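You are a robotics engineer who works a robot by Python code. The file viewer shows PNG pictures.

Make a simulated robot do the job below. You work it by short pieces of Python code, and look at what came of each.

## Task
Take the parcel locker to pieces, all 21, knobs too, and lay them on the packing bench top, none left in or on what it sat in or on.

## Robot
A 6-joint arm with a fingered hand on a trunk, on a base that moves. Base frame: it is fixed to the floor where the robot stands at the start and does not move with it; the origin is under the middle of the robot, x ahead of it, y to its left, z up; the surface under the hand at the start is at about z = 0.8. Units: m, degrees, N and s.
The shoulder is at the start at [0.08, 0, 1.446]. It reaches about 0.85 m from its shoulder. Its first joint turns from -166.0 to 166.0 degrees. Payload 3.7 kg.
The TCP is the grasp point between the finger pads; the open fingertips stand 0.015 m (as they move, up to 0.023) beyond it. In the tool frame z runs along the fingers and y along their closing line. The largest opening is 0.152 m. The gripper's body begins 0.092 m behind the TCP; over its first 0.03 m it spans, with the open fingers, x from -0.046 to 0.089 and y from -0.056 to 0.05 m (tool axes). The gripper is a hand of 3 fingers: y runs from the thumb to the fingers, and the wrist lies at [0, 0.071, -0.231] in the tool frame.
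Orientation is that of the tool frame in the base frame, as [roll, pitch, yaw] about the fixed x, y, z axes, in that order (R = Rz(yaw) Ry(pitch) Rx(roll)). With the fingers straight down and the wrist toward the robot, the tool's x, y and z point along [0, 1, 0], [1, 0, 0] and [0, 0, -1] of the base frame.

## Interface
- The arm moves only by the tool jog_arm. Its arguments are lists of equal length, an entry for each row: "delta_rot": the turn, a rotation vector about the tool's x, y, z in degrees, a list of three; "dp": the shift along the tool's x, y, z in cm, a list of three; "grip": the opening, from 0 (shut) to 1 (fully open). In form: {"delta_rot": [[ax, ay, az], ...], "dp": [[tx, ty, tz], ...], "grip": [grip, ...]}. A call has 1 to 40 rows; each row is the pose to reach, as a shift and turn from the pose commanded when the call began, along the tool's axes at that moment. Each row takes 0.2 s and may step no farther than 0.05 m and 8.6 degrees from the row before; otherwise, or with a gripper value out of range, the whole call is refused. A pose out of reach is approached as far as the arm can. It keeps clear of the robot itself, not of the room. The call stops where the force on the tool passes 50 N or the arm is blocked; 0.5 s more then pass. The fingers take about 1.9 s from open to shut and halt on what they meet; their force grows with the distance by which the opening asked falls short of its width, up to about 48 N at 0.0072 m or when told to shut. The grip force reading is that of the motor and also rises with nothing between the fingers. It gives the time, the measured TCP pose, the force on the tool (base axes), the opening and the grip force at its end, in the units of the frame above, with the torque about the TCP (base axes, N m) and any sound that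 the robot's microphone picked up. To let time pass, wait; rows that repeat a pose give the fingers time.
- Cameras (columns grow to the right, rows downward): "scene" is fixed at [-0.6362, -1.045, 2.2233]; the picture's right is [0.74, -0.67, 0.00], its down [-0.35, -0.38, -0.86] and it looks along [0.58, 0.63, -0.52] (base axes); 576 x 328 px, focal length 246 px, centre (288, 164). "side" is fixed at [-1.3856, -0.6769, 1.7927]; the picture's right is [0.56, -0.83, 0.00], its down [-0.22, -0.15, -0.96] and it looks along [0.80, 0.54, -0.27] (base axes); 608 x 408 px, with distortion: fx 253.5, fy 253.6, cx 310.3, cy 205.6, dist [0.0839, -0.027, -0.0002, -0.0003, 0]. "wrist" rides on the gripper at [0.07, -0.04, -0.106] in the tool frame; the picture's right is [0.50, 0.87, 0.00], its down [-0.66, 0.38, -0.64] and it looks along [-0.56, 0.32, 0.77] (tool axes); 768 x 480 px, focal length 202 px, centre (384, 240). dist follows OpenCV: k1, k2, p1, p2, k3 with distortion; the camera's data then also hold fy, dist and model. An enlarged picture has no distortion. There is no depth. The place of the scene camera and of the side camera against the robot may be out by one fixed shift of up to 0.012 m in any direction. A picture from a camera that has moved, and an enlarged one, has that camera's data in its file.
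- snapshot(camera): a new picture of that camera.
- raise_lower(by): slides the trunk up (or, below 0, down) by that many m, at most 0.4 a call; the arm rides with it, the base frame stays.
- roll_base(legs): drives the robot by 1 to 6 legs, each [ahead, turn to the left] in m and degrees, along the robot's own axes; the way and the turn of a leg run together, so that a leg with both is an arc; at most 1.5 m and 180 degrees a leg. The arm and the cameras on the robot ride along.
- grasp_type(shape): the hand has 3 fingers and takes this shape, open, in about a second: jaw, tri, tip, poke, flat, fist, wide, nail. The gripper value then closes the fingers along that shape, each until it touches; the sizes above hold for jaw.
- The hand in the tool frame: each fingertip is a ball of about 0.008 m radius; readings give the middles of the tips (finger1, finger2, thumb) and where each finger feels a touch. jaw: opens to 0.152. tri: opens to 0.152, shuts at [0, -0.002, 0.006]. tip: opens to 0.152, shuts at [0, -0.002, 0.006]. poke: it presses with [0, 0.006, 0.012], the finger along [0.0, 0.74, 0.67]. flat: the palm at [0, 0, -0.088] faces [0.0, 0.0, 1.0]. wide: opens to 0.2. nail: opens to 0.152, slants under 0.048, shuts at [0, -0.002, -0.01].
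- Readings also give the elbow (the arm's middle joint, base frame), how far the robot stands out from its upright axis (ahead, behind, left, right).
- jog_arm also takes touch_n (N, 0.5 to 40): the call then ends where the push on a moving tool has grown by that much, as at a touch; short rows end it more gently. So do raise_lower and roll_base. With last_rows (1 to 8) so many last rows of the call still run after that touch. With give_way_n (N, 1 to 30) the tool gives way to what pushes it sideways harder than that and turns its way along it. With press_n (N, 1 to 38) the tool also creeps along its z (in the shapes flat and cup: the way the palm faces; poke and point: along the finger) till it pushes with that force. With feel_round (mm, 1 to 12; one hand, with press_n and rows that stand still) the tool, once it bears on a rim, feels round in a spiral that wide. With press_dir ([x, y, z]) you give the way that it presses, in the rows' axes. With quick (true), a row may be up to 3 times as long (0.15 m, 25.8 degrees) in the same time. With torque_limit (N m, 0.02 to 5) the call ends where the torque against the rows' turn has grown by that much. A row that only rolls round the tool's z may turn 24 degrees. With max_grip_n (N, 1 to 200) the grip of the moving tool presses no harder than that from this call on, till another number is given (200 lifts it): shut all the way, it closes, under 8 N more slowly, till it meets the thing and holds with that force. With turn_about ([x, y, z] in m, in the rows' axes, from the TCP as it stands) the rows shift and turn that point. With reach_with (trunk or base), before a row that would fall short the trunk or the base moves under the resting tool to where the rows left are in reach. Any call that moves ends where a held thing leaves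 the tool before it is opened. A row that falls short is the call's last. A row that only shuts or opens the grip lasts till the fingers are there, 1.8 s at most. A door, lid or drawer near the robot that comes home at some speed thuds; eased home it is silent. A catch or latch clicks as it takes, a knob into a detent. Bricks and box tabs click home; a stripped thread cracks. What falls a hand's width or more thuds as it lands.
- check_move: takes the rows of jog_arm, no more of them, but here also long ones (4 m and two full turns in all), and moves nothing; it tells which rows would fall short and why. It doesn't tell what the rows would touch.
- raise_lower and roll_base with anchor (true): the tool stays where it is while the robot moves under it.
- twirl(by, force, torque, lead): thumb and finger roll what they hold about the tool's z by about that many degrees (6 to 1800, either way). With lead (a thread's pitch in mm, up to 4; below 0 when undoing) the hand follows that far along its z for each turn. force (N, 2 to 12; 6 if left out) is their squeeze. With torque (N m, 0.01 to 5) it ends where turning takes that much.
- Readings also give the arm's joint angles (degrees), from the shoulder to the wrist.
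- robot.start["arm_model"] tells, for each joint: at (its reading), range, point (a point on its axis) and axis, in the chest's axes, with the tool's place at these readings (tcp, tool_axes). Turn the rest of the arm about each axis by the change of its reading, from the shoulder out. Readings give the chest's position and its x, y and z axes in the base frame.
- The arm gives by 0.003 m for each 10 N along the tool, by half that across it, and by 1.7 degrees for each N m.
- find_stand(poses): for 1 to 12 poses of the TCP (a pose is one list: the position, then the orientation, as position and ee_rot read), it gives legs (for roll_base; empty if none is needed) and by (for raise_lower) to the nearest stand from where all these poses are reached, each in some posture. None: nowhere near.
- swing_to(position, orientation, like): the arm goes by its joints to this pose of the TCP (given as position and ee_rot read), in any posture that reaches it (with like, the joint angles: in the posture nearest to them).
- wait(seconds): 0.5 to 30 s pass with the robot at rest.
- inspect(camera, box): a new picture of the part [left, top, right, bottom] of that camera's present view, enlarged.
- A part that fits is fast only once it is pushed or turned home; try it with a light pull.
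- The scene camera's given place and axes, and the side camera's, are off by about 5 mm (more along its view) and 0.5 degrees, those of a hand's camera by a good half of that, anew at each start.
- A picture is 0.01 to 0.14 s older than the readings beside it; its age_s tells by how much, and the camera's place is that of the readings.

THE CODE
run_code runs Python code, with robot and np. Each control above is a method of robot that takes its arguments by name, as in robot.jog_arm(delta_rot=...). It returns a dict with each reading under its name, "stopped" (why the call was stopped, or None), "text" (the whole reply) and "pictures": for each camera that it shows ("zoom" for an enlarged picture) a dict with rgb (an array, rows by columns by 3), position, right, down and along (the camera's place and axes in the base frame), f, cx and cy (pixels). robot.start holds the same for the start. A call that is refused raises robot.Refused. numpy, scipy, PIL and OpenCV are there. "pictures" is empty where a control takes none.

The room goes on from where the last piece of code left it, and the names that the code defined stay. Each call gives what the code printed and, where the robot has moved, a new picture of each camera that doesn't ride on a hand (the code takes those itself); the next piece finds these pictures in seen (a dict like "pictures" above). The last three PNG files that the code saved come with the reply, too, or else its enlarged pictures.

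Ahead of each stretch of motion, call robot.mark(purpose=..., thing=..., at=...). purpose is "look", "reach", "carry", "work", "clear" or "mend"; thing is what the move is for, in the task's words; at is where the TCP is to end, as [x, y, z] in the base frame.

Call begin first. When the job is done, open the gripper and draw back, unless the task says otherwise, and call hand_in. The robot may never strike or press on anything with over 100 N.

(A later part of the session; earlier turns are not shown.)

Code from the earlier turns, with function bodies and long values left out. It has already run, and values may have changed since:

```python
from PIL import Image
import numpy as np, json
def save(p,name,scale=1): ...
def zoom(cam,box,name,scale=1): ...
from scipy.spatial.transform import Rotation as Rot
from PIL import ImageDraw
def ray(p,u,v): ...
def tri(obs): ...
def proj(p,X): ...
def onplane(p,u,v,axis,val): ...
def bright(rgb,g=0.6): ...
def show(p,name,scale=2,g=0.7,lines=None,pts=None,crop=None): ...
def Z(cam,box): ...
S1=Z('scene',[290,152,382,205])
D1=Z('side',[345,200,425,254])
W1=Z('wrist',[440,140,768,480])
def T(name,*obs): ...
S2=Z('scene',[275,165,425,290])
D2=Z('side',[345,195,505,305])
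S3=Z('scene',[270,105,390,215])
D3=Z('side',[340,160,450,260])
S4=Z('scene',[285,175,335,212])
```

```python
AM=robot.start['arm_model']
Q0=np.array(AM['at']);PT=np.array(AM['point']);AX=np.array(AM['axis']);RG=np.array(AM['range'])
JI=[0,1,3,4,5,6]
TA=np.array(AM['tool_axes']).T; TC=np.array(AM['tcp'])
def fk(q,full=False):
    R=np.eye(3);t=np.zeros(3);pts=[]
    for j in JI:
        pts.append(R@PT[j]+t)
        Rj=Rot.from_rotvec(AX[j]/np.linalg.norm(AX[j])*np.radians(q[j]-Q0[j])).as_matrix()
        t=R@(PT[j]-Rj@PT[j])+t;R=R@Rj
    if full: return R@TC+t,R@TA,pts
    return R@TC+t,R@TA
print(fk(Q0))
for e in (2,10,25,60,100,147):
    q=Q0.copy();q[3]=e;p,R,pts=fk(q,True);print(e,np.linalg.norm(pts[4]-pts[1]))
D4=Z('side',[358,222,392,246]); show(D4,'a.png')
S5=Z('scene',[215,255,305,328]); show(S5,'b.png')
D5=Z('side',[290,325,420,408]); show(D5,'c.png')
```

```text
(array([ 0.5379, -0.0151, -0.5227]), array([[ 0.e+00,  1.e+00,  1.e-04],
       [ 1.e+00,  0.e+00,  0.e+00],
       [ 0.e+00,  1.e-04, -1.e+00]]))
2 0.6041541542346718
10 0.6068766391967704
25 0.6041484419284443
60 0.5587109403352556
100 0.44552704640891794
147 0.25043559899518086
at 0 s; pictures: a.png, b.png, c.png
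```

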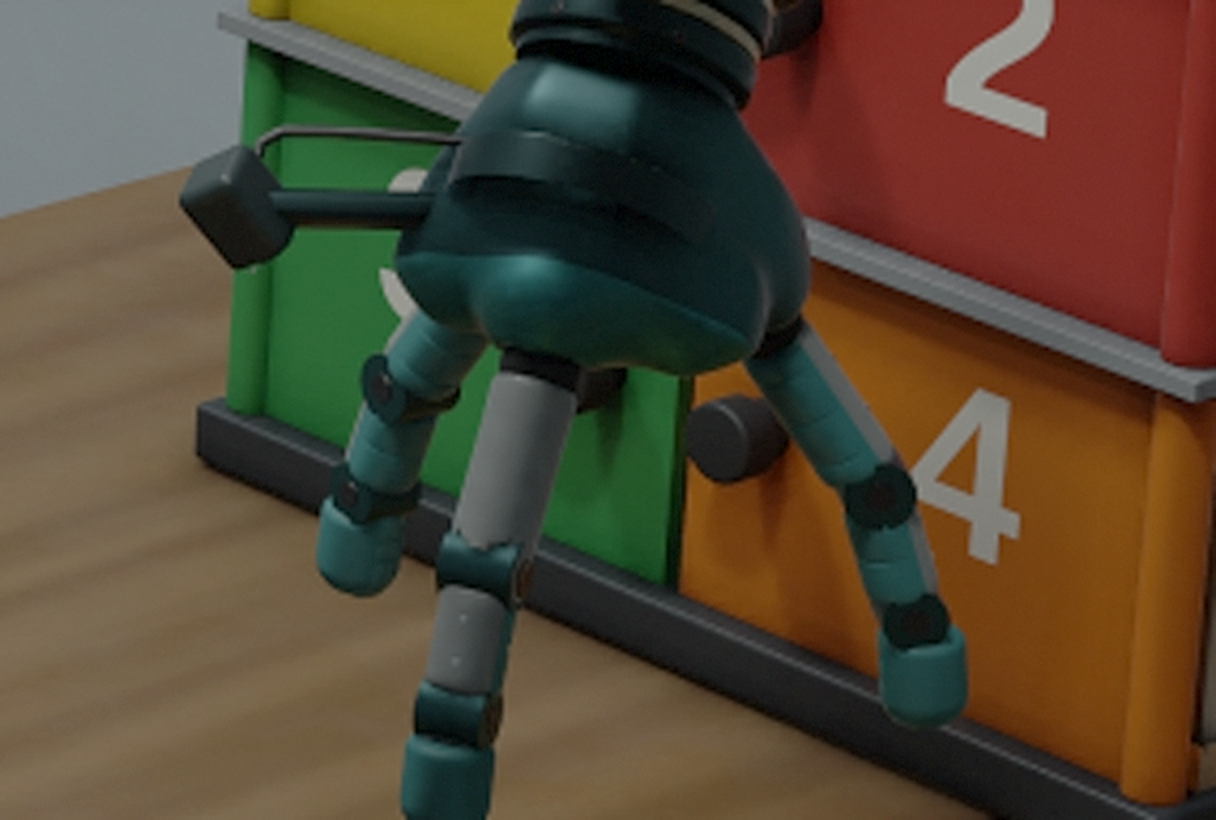

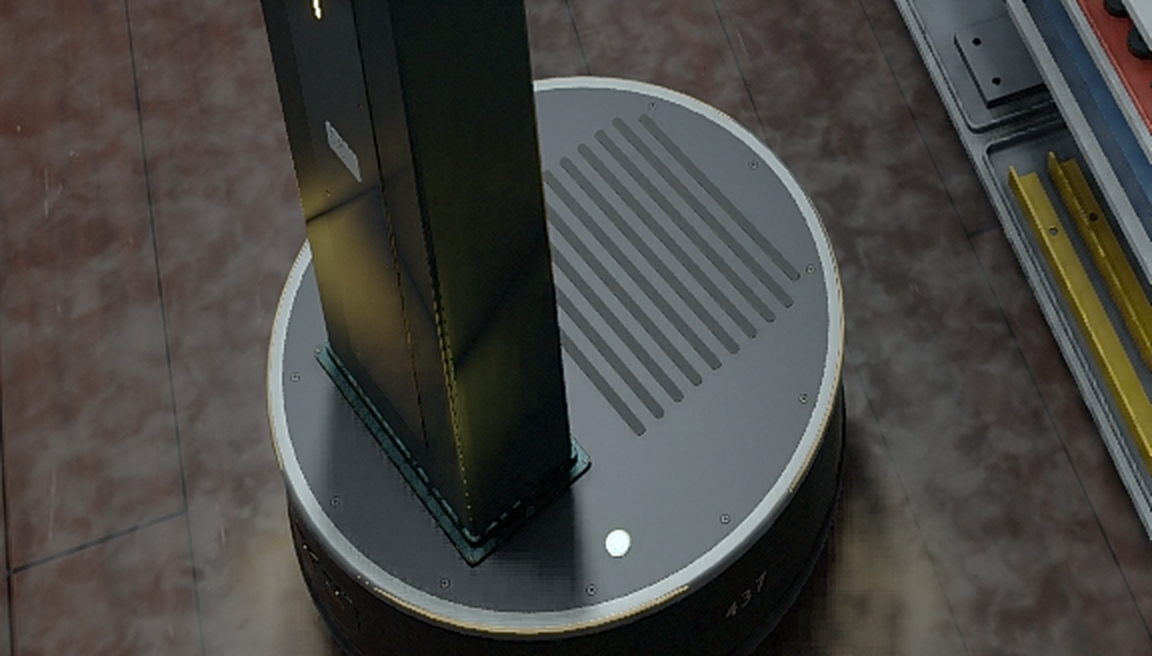

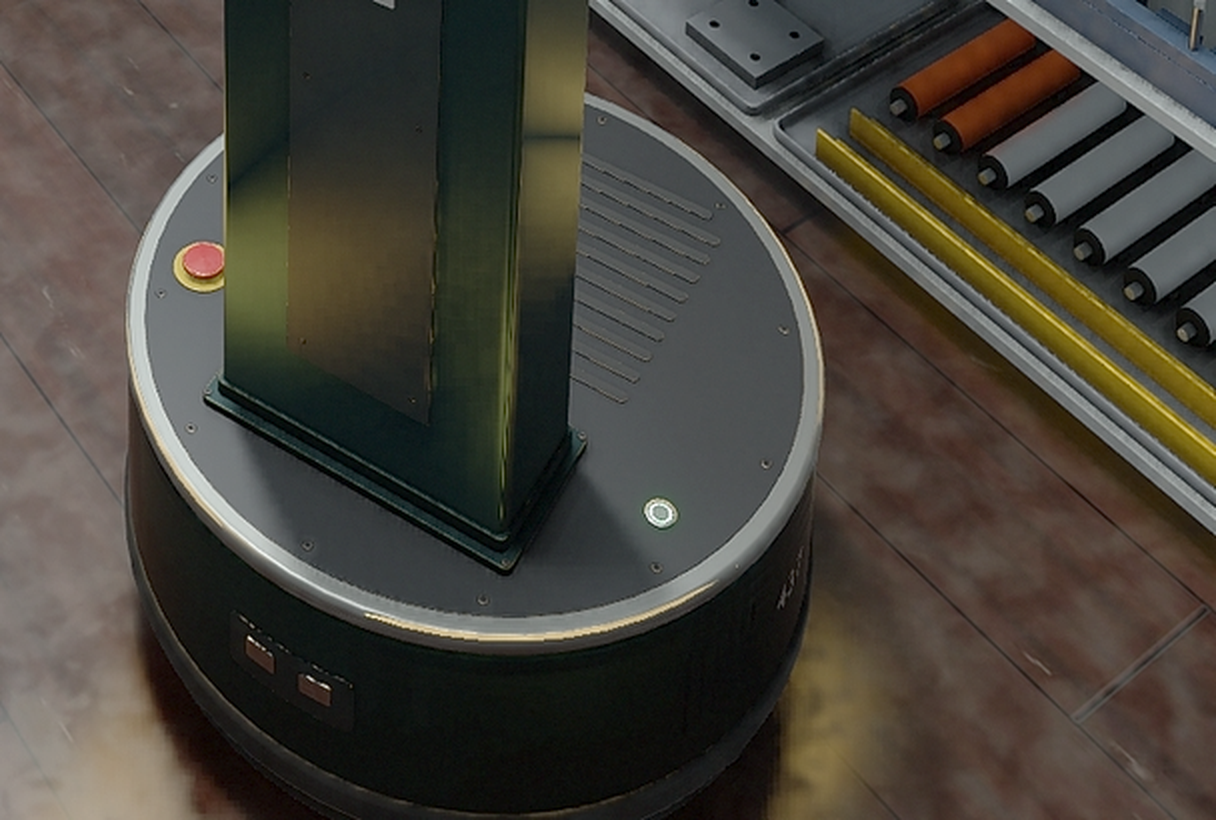

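```python
def RR(e): return Rot.from_euler('xyz',e,degrees=True).as_matrix()
st=robot.start
Rt=RR(st['ee_rot']);Pt=np.array(st['position'])
tips=[Pt+Rt@np.array(t) for t in st['fingertips']]
print(tips)
D4=Z('side',[357,222,395,250]); show(D4,'a.png',pts=tips)
show(S4,'b.png',pts=tips)
W0=robot.snapshot(camera='wrist')['pictures']['wrist']; show(W0,'c.png',1.6,pts=tips)
print(D4['f'],S4['f'],[proj(D4,t)*2 for t in tips],[proj(S4,t)*2 for t in tips])
```

```text
[array([0.5793, 0.0576, 0.9168]), array([ 0.5791, -0.0875,  0.9171]), array([ 0.4524, -0.0149,  0.917 ])]
3725.4 2177.5 [array([340.37640113, 520.28915719]), array([823.40063879, 632.65114075]), array([414.23738392, 729.38736   ])] [array([514.33419646, 378.26054677]), array([743.94563483, 526.44586801]), array([434.0527605 , 573.05223115])]
at 0 s; pictures: a.png, b.png, c.png
```

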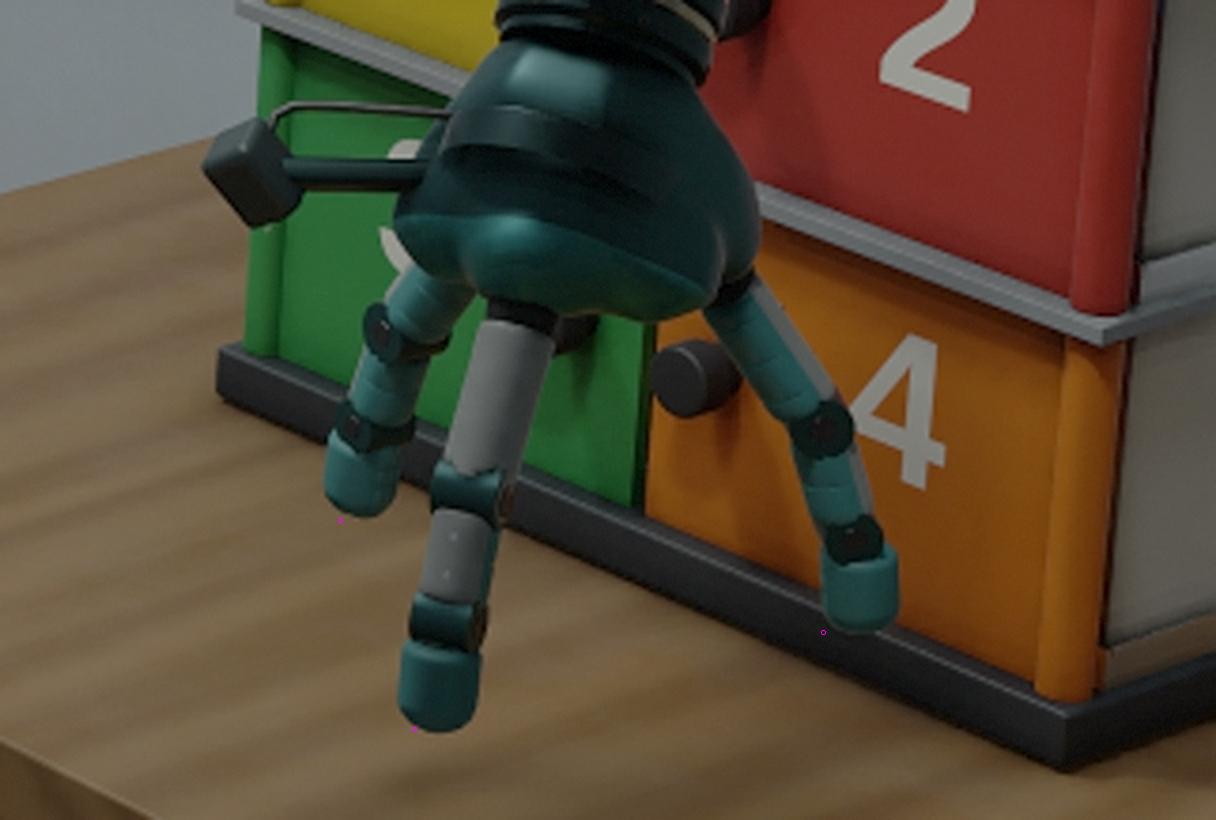

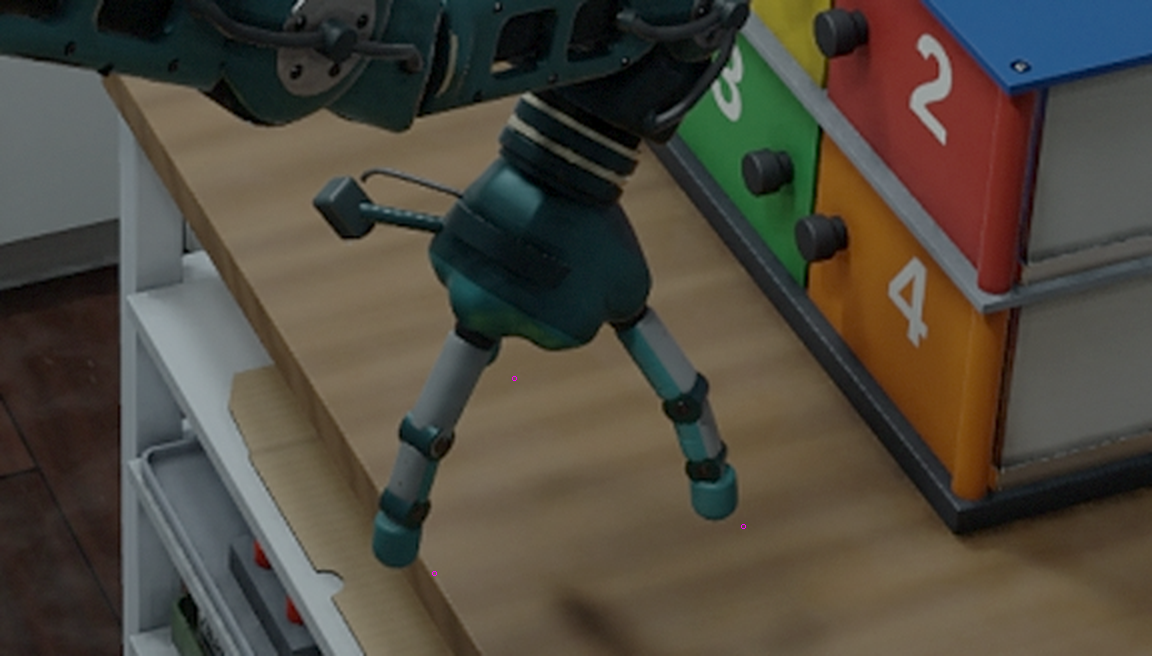

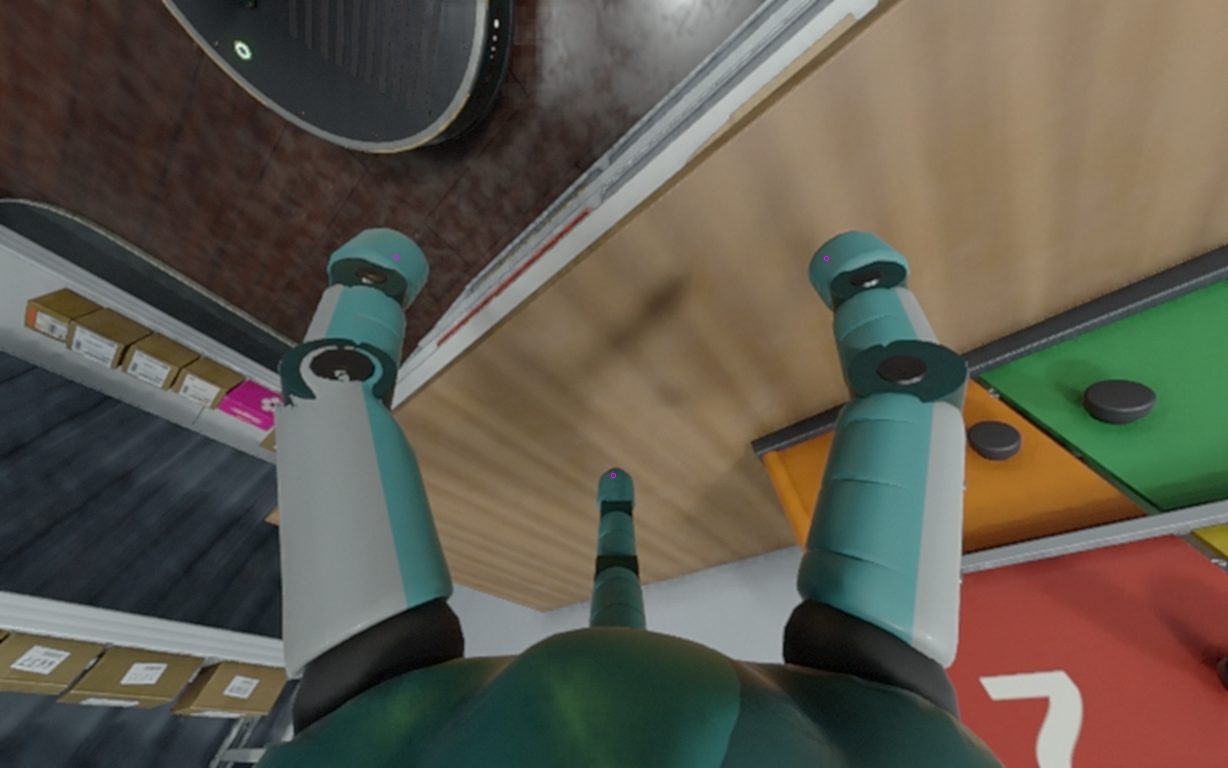

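```python
from scipy.optimize import least_squares
CAMERR={'scene':np.zeros(6),'side':np.zeros(6),'wrist':np.zeros(6)}
def camname(p):
    if np.linalg.norm(np.array(p['position'])-[-0.6362,-1.045,2.2233])<1e-3: return 'scene'
    if np.linalg.norm(np.array(p['position'])-[-1.3856,-0.6769,1.7927])<1e-3: return 'side'
    return 'wrist'
def cor(p,err=None):
    if p.get('cor'): return p
    e=(err or CAMERR)[camname(p)]
    M=np.stack([p['right'],p['down'],p['along']],1)
    M2=M@Rot.from_rotvec(np.radians(e[3:])).as_matrix()
    q=dict(p);q['position']=p['position']+M@e[:3];q['right'],q['down'],q['along']=M2.T;q['cor']=True
    return q
# model parameters; locker frame: a = depth, b = left
MP=dict(yaw=-22.,ox=0.87,oy=0.02,zb=0.81,ra0=-0.09,ra1=0.09,rb=0.17,zr=1.09,na=0.06,nb=0.145,zn=1.11,pa=-0.08,pb=0.16,
        ba0=-0.09,ba1=0.09,bb=0.17,zbt=0.828,ka=-0.11,kb=0.03,zk0=0.9,zk1=1.03,sa0=-0.09,sa1=0.09,sb=0.17,zs=0.96,
        ga=-0.006,gb=0.06,zg=1.12,byaw=-22.,bu0=0.47,bu1=1.01,bv0=-0.41,bv1=0.72,te=0.003)
def LK(m,a,b,z):
    c,s=np.cos(np.radians(m['yaw'])),np.sin(np.radians(m['yaw']))
    return np.array([m['ox']+c*a-s*b,m['oy']+s*a+c*b,z])
def BN(m,u,v,z):
    c,s=np.cos(np.radians(m['byaw'])),np.sin(np.radians(m['byaw']))
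    return np.array([c*u-s*v,s*u+c*v,z])
def tipvis(m,i):
    t=np.array(st['fingertips'][i]);t=t.copy();t[:2]*=1+m['te']/np.linalg.norm(t[:2]);t[2]=0.003
    return Pt+Rt@t
MODEL={
 'roofFR':lambda m:LK(m,m['ra0'],-m['rb'],m['zr']),'roofBR':lambda m:LK(m,m['ra1'],-m['rb'],m['zr']),'roofFL':lambda m:LK(m,m['ra0'],m['rb'],m['zr']),
 'nutR':lambda m:LK(m,m['na'],-m['nb'],m['zn']),'nutL':lambda m:LK(m,m['na'],m['nb'],m['zn']),
 'pinR':lambda m:LK(m,m['pa'],-m['pb'],m['zr']),'pinL':lambda m:LK(m,m['pa'],m['pb'],m['zr']),
 'baseFRt':lambda m:LK(m,m['ba0'],-m['bb'],m['zbt']),'baseFRb':lambda m:LK(m,m['ba0'],-m['bb'],m['zb']),
 'baseFLt':lambda m:LK(m,m['ba0'],m['bb'],m['zbt']),'baseFLb':lambda m:LK(m,m['ba0'],m['bb'],m['zb']),
 'baseBRb':lambda m:LK(m,m['ba1'],-m['bb'],m['zb']),
 'k1':lambda m:LK(m,m['ka'],m['kb'],m['zk1']),'k2':lambda m:LK(m,m['ka'],-m['kb'],m['zk1']),
 'k3':lambda m:LK(m,m['ka'],m['kb'],m['zk0']),'k4':lambda m:LK(m,m['ka'],-m['kb'],m['zk0']),
 'shFR':lambda m:LK(m,m['sa0'],-m['sb'],m['zs']),'shBR':lambda m:LK(m,m['sa1'],-m['sb'],m['zs']),'shFL':lambda m:LK(m,m['sa0'],m['sb'],m['zs']),
 'sgRt':lambda m:LK(m,m['ga'],-m['gb'],m['zg']),'sgRb':lambda m:LK(m,m['ga'],-m['gb'],m['zr']),'sgLt':lambda m:LK(m,m['ga'],m['gb'],m['zg']),'sgLb':lambda m:LK(m,m['ga'],m['gb'],m['zr']),
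 'bFR':lambda m:BN(m,m['bu0'],m['bv0'],m['zb']),'bBR':lambda m:BN(m,m['bu1'],m['bv0'],m['zb']),'bFL':lambda m:BN(m,m['bu0'],m['bv1'],m['zb']),
 't0':lambda m:tipvis(m,0),'t1':lambda m:tipvis(m,1),'t2':lambda m:tipvis(m,2)}
OBS=[]
def ob(p,s,sig=1.5,**kw):
    for k,(u,v) in kw.items(): OBS.append((p,k,u/s,v/s,sig/s))
ob(S1,2,roofFR=(556,345),roofBR=(805,289),roofFL=(317,88),nutR=(741,251),nutL=(524,48),pinR=(565,330),pinL=(338,90),baseFRt=(523,638),baseFRb=(523,655),baseBRb=(752,597),
   k4=(419,452),k3=(381,407),k2=(432,309),k1=(393,264),sgRt=(603,198),sgRb=(600,237),sgLt=(490,92),sgLb=(487,128),shFR=(540,497),shBR=(779,437),f_scale=(818,143),f_prn=(869,185),f_line=(738,73),f_in=(949,256))
ob(D1,2,roofFR=(752,298),roofBR=(959,240),nutR=(882,208),nutL=(502,97),pinR=(748,288),baseFRt=(713,704),baseFRb=(713,730),baseBRb=(915,655),baseFLt=(275,514),baseFLb=(274,537),
   k4=(514,531),sgRt=(715,172),sgRb=(713,223),sgLt=(513,112),shFR=(733,506),shBR=(937,440),shFL=(284,334),f_scale=(916,97),f_prn=(1000,120),f_line=(781,61),f_in=(1134,155))
ob(W1,1.5,baseFRt=(529,306),baseFRb=(520,288),k4=(843,283),k3=(1008,229),sig=2)
ob(W1,1.5,bBR=(245,514),sig=2)
ob(S2,2,bFR=(541,573),bBR=(893,449),f_post=(942,282));ob(S2,2,bFL=(229,76),sig=4)
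ob(D2,2,bFR=(759,725),bBR=(1057,549),f_post=(1098,279))
ob(D4,2,t0=(362,483),t1=(861,598),t2=(439,698),sig=5);ob(S4,2,t1=(714,500),t2=(396,547),sig=3)
ob(S5,2,f_light=(618,543),f_s1=(591,590),f_s2=(725,519),f_s3=(803,398),f_s4=(810,269),f_s5=(753,164),f_s0=(445,583))
ob(D5,2,f_light=(660,512),f_s1=(483,600),f_s2=(656,568),f_s3=(766,464),f_s4=(783,330),f_s5=(720,205),f_s0=(307,546))
ob(W0,1.6,f_light=(242,49),sig=2)
FREE={}
def solve(verbose=True,extra=None):
    global CAMERR
    fn=sorted({k for _,k,*_ in OBS if k not in MODEL})
    for k in fn:
        if k not in FREE: FREE[k]=tri([(cor(p),u,v) for p,kk,u,v,_ in OBS if kk==k])[0]
    mk=list(MP);m0=dict(MP)
    x0=np.r_[CAMERR['scene'],CAMERR['side'],CAMERR['wrist'],[MP[k] for k in mk],np.concatenate([FREE[k] for k in fn])]
    def un(x):
        e={'scene':x[:6],'side':x[6:12],'wrist':x[12:18]};m=dict(zip(mk,x[18:18+len(mk)]));f=dict(zip(fn,x[18+len(mk):].reshape(-1,3)));return e,m,f
    def res(x):
        e,m,f=un(x);r=[];cc={}
        for p,k,u,v,s in OBS:
            if id(p) not in cc: cc[id(p)]=cor(p,e)
            X=MODEL[k](m) if k in MODEL else f[k]
            r+=list((proj(cc[id(p)],X)-[u,v])/s)
        for c in ('scene','side'): r+=list(e[c]/[.007,.007,.009,.4,.4,.4])
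        r+=list(e['wrist']/[.002,.002,.003,.25,.25,.25])
        r+=[(m['ra0']+m['ra1'])/1e-4,(m['te']-0.003)/0.002]
        r+=[(m[k]-m0[k])/(10 if 'yaw' in k else 0.3) for k in mk]
        ss=[f['f_s%d'%i] for i in range(6)]
        rad=[np.linalg.norm(s[:2]-[-0.0049,0.0039]) for s in ss]
        r+=list((np.array(rad)-np.mean(rad))/0.002)+list((np.array(ss)[:,2]-np.array(ss)[:,2].mean())/0.001)
        if extra: r+=extra(e,m,f)
        return np.array(r)
    s=least_squares(res,x0,loss='soft_l1',x_scale='jac')
    e,m,f=un(s.x);CAMERR.update(e);MP.update(m);FREE.update(f)
    if verbose:
        r=res(s.x)
        print('rms',np.sqrt(np.mean(r**2)));print({k:np.round(v,4).tolist() for k,v in e.items()});print({k:round(float(v),4) for k,v in m.items()})
        for i,(p,k,u,v,sg) in enumerate(OBS):
            if np.hypot(*r[2*i:2*i+2])>2: print('  out',camname(p),k,np.round(r[2*i:2*i+2],1))
solve()
print({k:np.round(v,3).tolist() for k,v in FREE.items()})
```

```text
rms 11.516067094656988
{'scene': [0.0026, -0.0359, -0.1082, -0.7657, 0.063, 0.4587], 'side': [-0.0093, -0.0055, -0.0948, 0.0172, -0.5102, 0.0826], 'wrist': [-0.0008, -0.0004, -0.0104, 0.0405, -0.7864, -1.0542]}
{'yaw': -21.8955, 'ox': 0.9236, 'oy': 0.0313, 'zb': 0.7988, 'ra0': -0.0992, 'ra1': 0.0992, 'rb': 0.1892, 'zr': 1.0812, 'na': 0.0663, 'nb': 0.1552, 'zn': 1.0985, 'pa': -0.0862, 'pb': 0.1765, 'ba0': -0.098, 'ba1': 0.0994, 'bb': 0.188, 'zbt': 0.8163, 'ka': -0.108, 'kb': 0.0312, 'zk0': 0.879, 'zk1': 1.0127, 'sa0': -0.0982, 'sa1': 0.0993, 'sb': 0.1884, 'zs': 0.9475, 'ga': -0.0047, 'gb': 0.0829, 'zg': 1.1158, 'byaw': -22.082, 'bu0': 0.4777, 'bu1': 1.0457, 'bv0': -0.4558, 'bv1': 0.7255, 'te': 0.0055}
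  out scene baseBRb [ 0.  -2.5]
  out scene sgRb [-1.1  1.7]
  out scene bBR [-1.8 -3.4]
  out scene t1 [ 2.4 -0.8]
  out scene t2 [4.1 0.2]
  out scene f_s1 [ -2.2 -15.7]
  out scene f_s2 [-43.4  18.4]
  out scene f_s3 [-0.3 30.6]
  out scene f_s4 [ 0.5 53.4]
  out scene f_s5 [ 2. 30.]
  out scene f_s0 [-29.1 -77. ]
  out side f_s1 [68.1  2.1]
  out side f_s2 [ 1.5 -2.6]
  out side f_s3 [ -1.  -26.1]
  out side f_s4 [-40.1  -0.6]
  out side f_s5 [-88.1  -0.4]
  out wrist f_light [-3.   1.4]
{'f_in': [0.966, -0.273, 1.145], 'f_light': [-0.134, -0.211, 0.245], 'f_line': [1.064, -0.03, 1.146], 'f_post': [0.804, -0.804, 1.098], 'f_prn': [1.004, -0.185, 1.144], 'f_s0': [-0.216, 0.035, 0.132], 'f_s1': [-0.139, -0.159, 0.132], 'f_s2': [-0.079, -0.191, 0.132], 'f_s3': [0.083, -0.212, 0.132], 'f_s4': [0.152, -0.147, 0.132], 'f_s5': [0.212, 0.006, 0.132], 'f_scale': [1.024, -0.128, 1.146]}
at 0 s; pictures: none, as the robot has not moved
```

```python
OBS=[o for o in OBS if not (o[0] is D5)]
ob(D5,2,f_light=(660,512),f_s1=(656,568),f_s2=(766,464),f_s3=(783,330),f_s4=(720,205),f_s5=(601,119),f_s0=(483,600))
FREE={};CAMERR={'scene':np.zeros(6),'side':np.zeros(6),'wrist':np.zeros(6)}
solve()
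print({k:np.round(v,3).tolist() for k,v in FREE.items()})
```

```text
rms 0.5047702386744939
{'scene': [0.0027, 0.0022, -0.0058, -0.1989, 0.3833, 0.1671], 'side': [-0.0036, 0.0024, 0.0032, -0.1161, -0.0772, 0.0608], 'wrist': [0.0003, -0.0036, 0.0008, -0.2458, -0.0796, -0.2946]}
{'yaw': -22.0711, 'ox': 0.9121, 'oy': 0.0294, 'zb': 0.8018, 'ra0': -0.0952, 'ra1': 0.0952, 'rb': 0.1814, 'zr': 1.073, 'na': 0.0637, 'nb': 0.1486, 'zn': 1.0899, 'pa': -0.0823, 'pb': 0.1687, 'ba0': -0.0925, 'ba1': 0.0974, 'bb': 0.1798, 'zbt': 0.8187, 'ka': -0.1022, 'kb': 0.0301, 'zk0': 0.8797, 'zk1': 1.0066, 'sa0': -0.0935, 'sa1': 0.0963, 'sb': 0.1803, 'zs': 0.9448, 'ga': -0.0044, 'gb': 0.0793, 'zg': 1.1063, 'byaw': -22.4344, 'bu0': 0.4845, 'bu1': 1.0283, 'bv0': -0.4222, 'bv1': 0.7095, 'te': 0.0026}
  out scene roofFL [-1.4 -1.7]
  out scene baseFRb [-0.9  1.9]
  out wrist bBR [-1.9  0.7]
{'f_in': [0.947, -0.264, 1.137], 'f_light': [-0.086, -0.192, 0.251], 'f_line': [1.045, -0.031, 1.136], 'f_post': [0.783, -0.771, 1.095], 'f_prn': [0.984, -0.18, 1.136], 'f_s0': [-0.213, -0.118, 0.248], 'f_s1': [-0.125, -0.206, 0.248], 'f_s2': [-0.005, -0.239, 0.248], 'f_s3': [0.115, -0.206, 0.248], 'f_s4': [0.203, -0.119, 0.248], 'f_s5': [0.236, 0.002, 0.248], 'f_scale': [1.005, -0.125, 1.136]}
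at 0 s; pictures: none, as the robot has not moved
```

```python
YAW=-22.15
def RB(): return Rot.from_euler('z',YAW,degrees=True).as_matrix()
def B2W(x): return RB()@np.asarray(x,float)
def W2B(x): return RB().T@np.asarray(x,float)
def onB(p,u,v,axis,val,s=1):
    o,d=ray(cor(p),u/s,v/s);o=W2B(o);d=W2B(d);return o+d*(val-o[axis])/d[axis]
def TB(name,*obs):
    X,res=tri([(cor(p),u/s,v/s) for p,s,u,v in obs]); print(name,np.round(W2B(X),4),res); return W2B(X)
for k in ['roofFR','roofBR','roofFL','nutR','nutL','pinR','pinL','k1','k2','k3','k4','sgRt','sgLt','bFR','bBR','bFL','baseFRb','baseFLb','baseBRb']:
    print(k,np.round(W2B(MODEL[k](MP)),4))
for k in ['f_in','f_line','f_prn','f_post']: print(k,np.round(W2B(FREE[k]),4))
D6=Z('side',[382,212,418,250]); show(D6,'a.png')
S6=Z('scene',[318,168,362,206]); show(S6,'b.png')
W2=Z('wrist',[590,215,750,315]); show(W2,'c.png',1.5)
```

```text
roofFR [0.7387 0.1895 1.073 ]
roofBR [0.9292 0.1898 1.073 ]
roofFL [0.7382 0.5524 1.073 ]
nutR [0.8976 0.2226 1.0899]
nutL [0.8972 0.5198 1.0899]
pinR [0.7517 0.2023 1.073 ]
pinL [0.7512 0.5397 1.073 ]
k1 [0.7315 0.401  1.0066]
k2 [0.7316 0.3409 1.0066]
k3 [0.7315 0.401  0.8797]
k4 [0.7316 0.3409 0.8797]
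sgRt [0.8295 0.2917 1.1063]
sgLt [0.8292 0.4504 1.1063]
bFR [ 0.4824 -0.4246  0.8018]
bBR [ 1.0262 -0.4273  0.8018]
bFL [0.488  0.7071 0.8018]
baseFRb [0.7415 0.1912 0.8018]
baseFLb [0.741  0.5507 0.8018]
baseBRb [0.9313 0.1914 0.8018]
f_in [0.9768 0.1126 1.1365]
f_line [0.9791 0.3651 1.1363]
f_prn [0.9795 0.2048 1.1356]
f_post [ 1.0158 -0.4187  1.0954]
at 0 s; pictures: a.png, b.png, c.png
```

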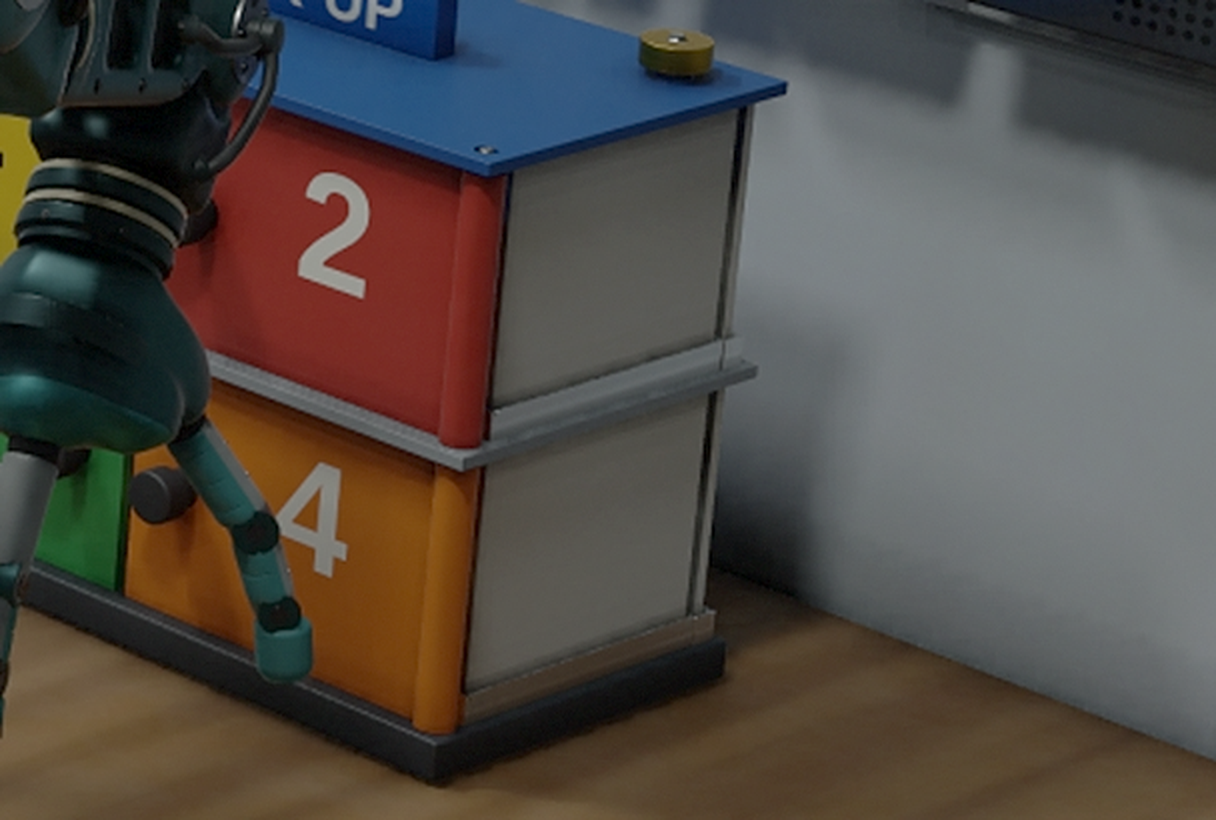

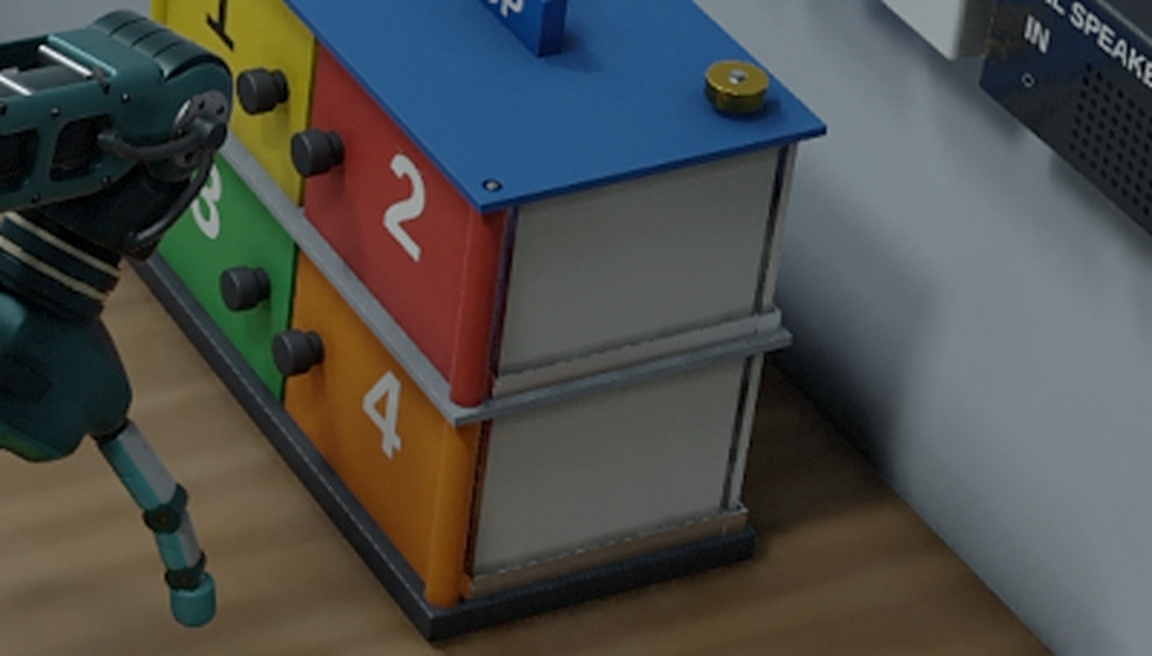

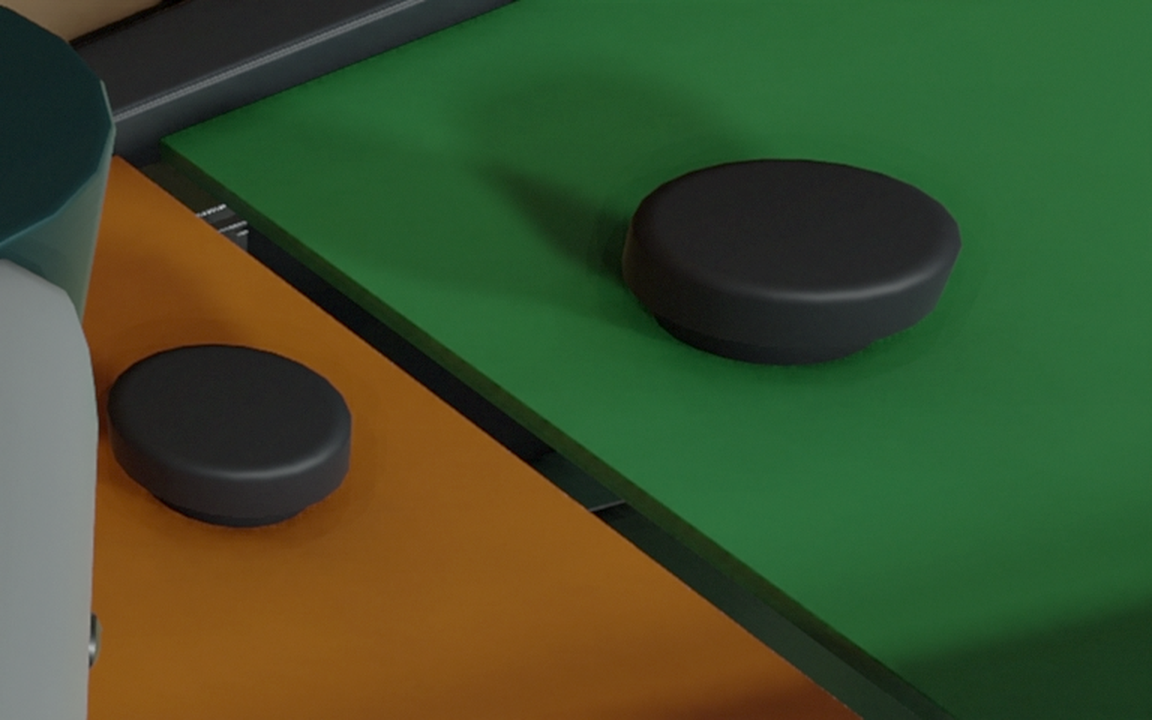

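```python
for nm,u,v in [('side up front top',513,178),('side up front bot',495,405),('side up back top',738,113),('side up back bot',716,338),('back edge',752,108),('lo front',467,690),('lo back',687,615),('lo backedge',704,607)]:
    print(nm,np.round(onB(D6,u,v,1,0.2005,2),4))
for nm,u,v in [('rail top',492,413),('rail bot',490,440),('rail end',742,338),('lo rail top',466,695),('lo rail bot',465,724)]:
    print(nm,np.round(onB(D6,u,v,1,0.196,2),4))
for nm,u,v in [('roof top',487,167),('roof bot',487,177),('sh top',464,458),('sh bot',464,471),('sleeve l',441,440),('sleeve r',484,440)]:
    print(nm,np.round(onB(D6,u,v,1,0.1905,2),4))
def dist(p,X): return (B2W(X)-p['position'])@p['along']
print('nut dia',76/2*dist(D6,[.897,.222,1.09])/D6['f'],'h',26/2*dist(D6,[.897,.222,1.09])/D6['f']/0.96)
print('sleeve',43/2*dist(D6,[.75,.2,.96])/D6['f'])
print('knob',[np.round(onB(W2,u,v,0,0.7315,1.5),4) for u,v in [(625,245),(960,238),(785,160),(810,300),(108,405),(350,420),(215,346),(245,475)]])
print('door',[np.round(onB(W2,u,v,0,0.7505,1.5),4) for u,v in [(163,140),(118,156),(950,718),(860,718)]])
print('sign',TB('sign back',(S6,2,564,52),(D6,2,456,54)),TB('sign front',(S6,2,540,55),(D6,2,438,58)))
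TB('term BR bot',(S3,2,864,366),(D3,2,925,320));TB('term TR',(S3,2,880,307),(D3,2,934,237));TB('rec TL',(S3,2,588,103),(D3,2,421,148));TB('cam outlet BL',(S3,2,577,240),(D3,2,409,324))
TB('desk outlet BR',(S3,2,765,394),(D3,2,768,420))
S7=Z('scene',[310,50,480,180]); show(S7,'a.png');D7=Z('side',[350,100,540,200]); show(D7,'b.png')
```

```text
side up front top [0.7693 0.2005 1.0585]
side up front bot [0.7715 0.2005 0.9594]
side up back top [0.9145 0.2005 1.0593]
side up back bot [0.9156 0.2005 0.9583]
back edge [0.9238 0.2005 1.0598]
lo front [0.7706 0.2005 0.8323]
lo back [0.9157 0.2005 0.8308]
lo backedge [0.9271 0.2005 0.8318]
rail top [0.764 0.196 0.959]
rail bot [0.7643 0.196  0.947 ]
rail end [0.9272 0.196  0.9572]
lo rail top [0.7643 0.196  0.8333]
lo rail bot [0.7654 0.196  0.8199]
roof top [0.7389 0.1905 1.0719]
roof bot [0.7395 0.1905 1.0675]
sh top [0.7413 0.1905 0.9461]
sh bot [0.7421 0.1905 0.9402]
sleeve l [0.7256 0.1905 0.9575]
sleeve r [0.7531 0.1905 0.9513]
nut dia 0.03203276097541861 h 0.011415183461634922
sleeve 0.01764218316475764
knob [array([0.7315, 0.3897, 0.8734]), array([0.7315, 0.411 , 0.8861]), array([0.7315, 0.4094, 0.8691]), array([0.7315, 0.3957, 0.8881]), array([0.7315, 0.331 , 0.872 ]), array([0.7315, 0.3507, 0.8853]), array([0.7315, 0.347 , 0.8684]), array([0.7315, 0.3364, 0.8884])]
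door [array([0.7505, 0.3742, 0.819 ]), array([0.7505, 0.3677, 0.8187]), array([0.7505, 0.3736, 0.9314]), array([0.7505, 0.3677, 0.9294])]
sign back [0.8423 0.2894 1.0747] [0.0001 0.0001]
sign front [0.8279 0.2879 1.0764] [0.0005 0.0005]
sign [0.84225228 0.28936985 1.07471268] [0.82794719 0.28793747 1.07639291]
term BR bot [0.9807 0.0039 1.2597] [0.002 0.002]
term TR [0.9856 0.0069 1.3439] [0.0042 0.0042]
rec TL [0.9745 0.7007 1.345 ] [0.0026 0.0026]
cam outlet BL [0.9715 0.6939 1.1095] [0.0033 0.0033]
desk outlet BR [0.9817 0.1721 1.1122] [0.0013 0.0013]
at 0 s; pictures: a.png, b.png
```

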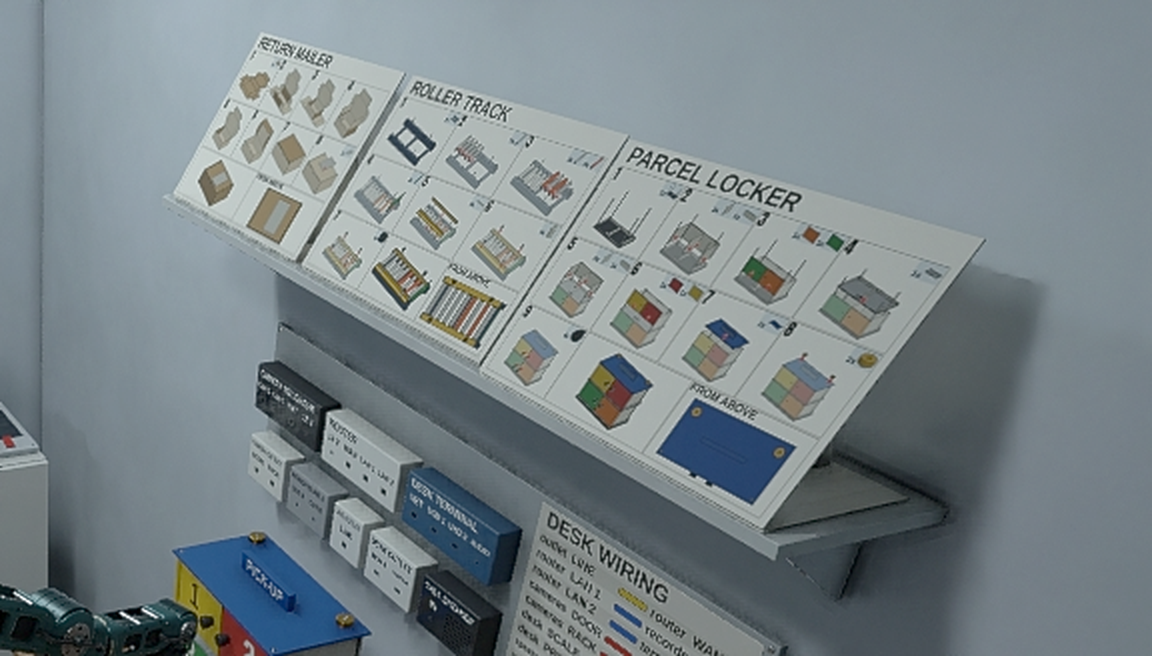

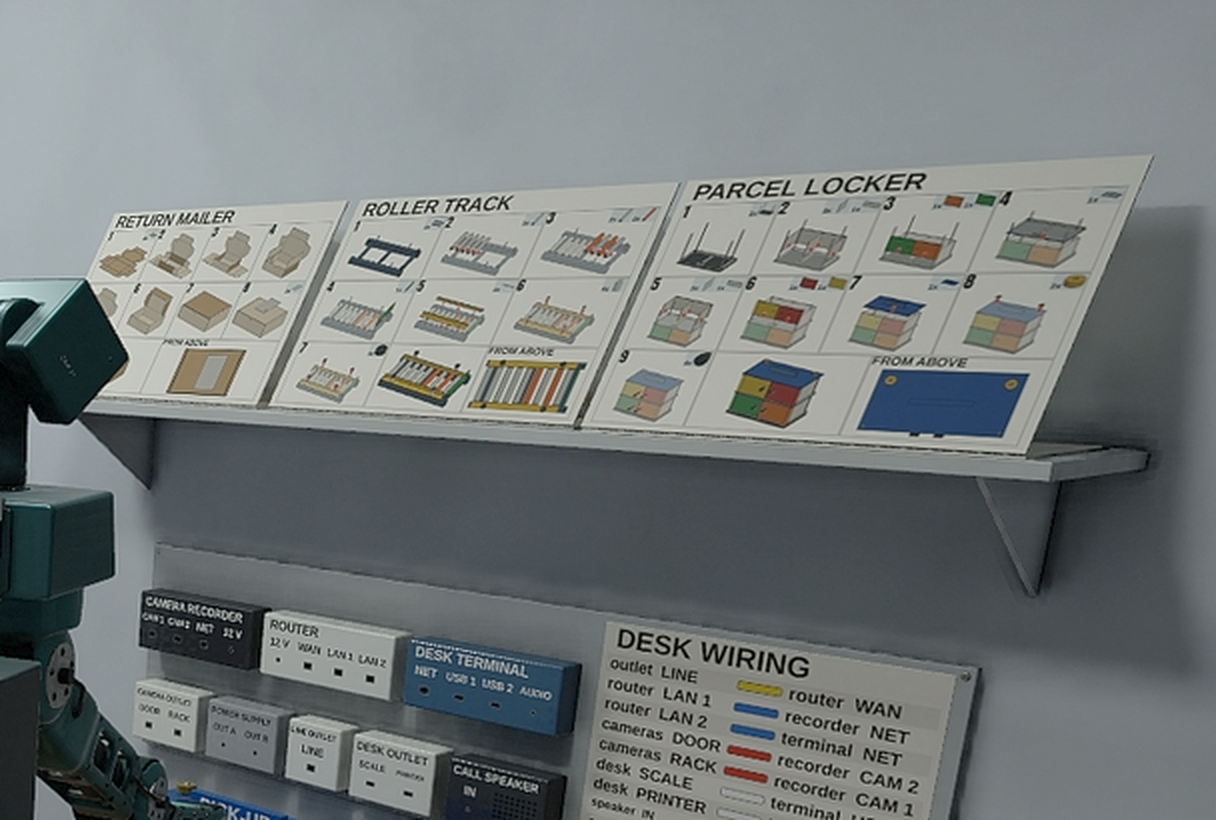

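```python
TB('poster shelf FR bot',(S7,2,777,560),(D7,2,1050,482))
TB('bench low shelf',(S5,2,987,146),(D5,2,775,125))
print([np.round(onB(D5,u,v,0,0.485,2),3) for u,v in [(600,12),(900,245),(1200,490),(1200,520)]])
print([np.round(onB(S5,u,v,0,0.485,2),3) for u,v in [(895,5),(1000,225),(1140,520)]])
def axes_at(q):
    R=np.eye(3);out=[]
    for j in JI:
        a=AX[j]/np.linalg.norm(AX[j]);out.append(R@a)
        R=R@Rot.from_rotvec(a*np.radians(q[j]-Q0[j])).as_matrix()
    return np.array(out)
q0=np.zeros(7);print(np.round(axes_at(q0),4));p0,R0,pts0=fk(q0,True);print(np.round(p0,4),np.round(R0,4),np.round(pts0,4))
print('wrist in tool',R0.T@(pts0[4]-p0))
```

```text
poster shelf FR bot [ 0.8181 -0.515   1.6267] [0.0006 0.0006]
bench low shelf [0.5063 0.1469 0.0566] [0.0007 0.0007]
[array([0.485, 0.364, 0.044]), array([ 0.485, -0.022,  0.063]), array([ 0.485, -0.324,  0.067]), array([ 0.485, -0.327,  0.04 ])]
[array([0.485, 0.364, 0.044]), array([0.485, 0.065, 0.043]), array([ 0.485, -0.258,  0.039])]
[[ 0.e+00  0.e+00 -1.e+00]
 [-1.e-04 -1.e+00  0.e+00]
 [-1.e-04 -1.e+00 -0.e+00]
 [-1.e-04 -0.e+00 -1.e+00]
 [-0.e+00 -1.e+00 -0.e+00]
 [ 0.e+00  1.e-04 -1.e+00]]
[ 0.174 -0.    -0.825] [[-1.000e-04  7.660e-01  6.428e-01]
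 [ 1.000e+00  0.000e+00  1.000e-04]
 [ 1.000e-04  6.428e-01 -7.660e-01]] [[ 7.990e-02  0.000e+00  9.830e-02]
 [ 7.990e-02  0.000e+00  1.000e-04]
 [ 1.149e-01  0.000e+00 -3.413e-01]
 [ 7.990e-02 -0.000e+00 -4.250e-01]
 [ 7.980e-02 -0.000e+00 -6.029e-01]
 [ 7.990e-02 -0.000e+00 -6.728e-01]]
wrist in tool [-1.54342645e-06  7.06230780e-02 -2.30592925e-01]
at 0 s; pictures: none, as the robot has not moved
```

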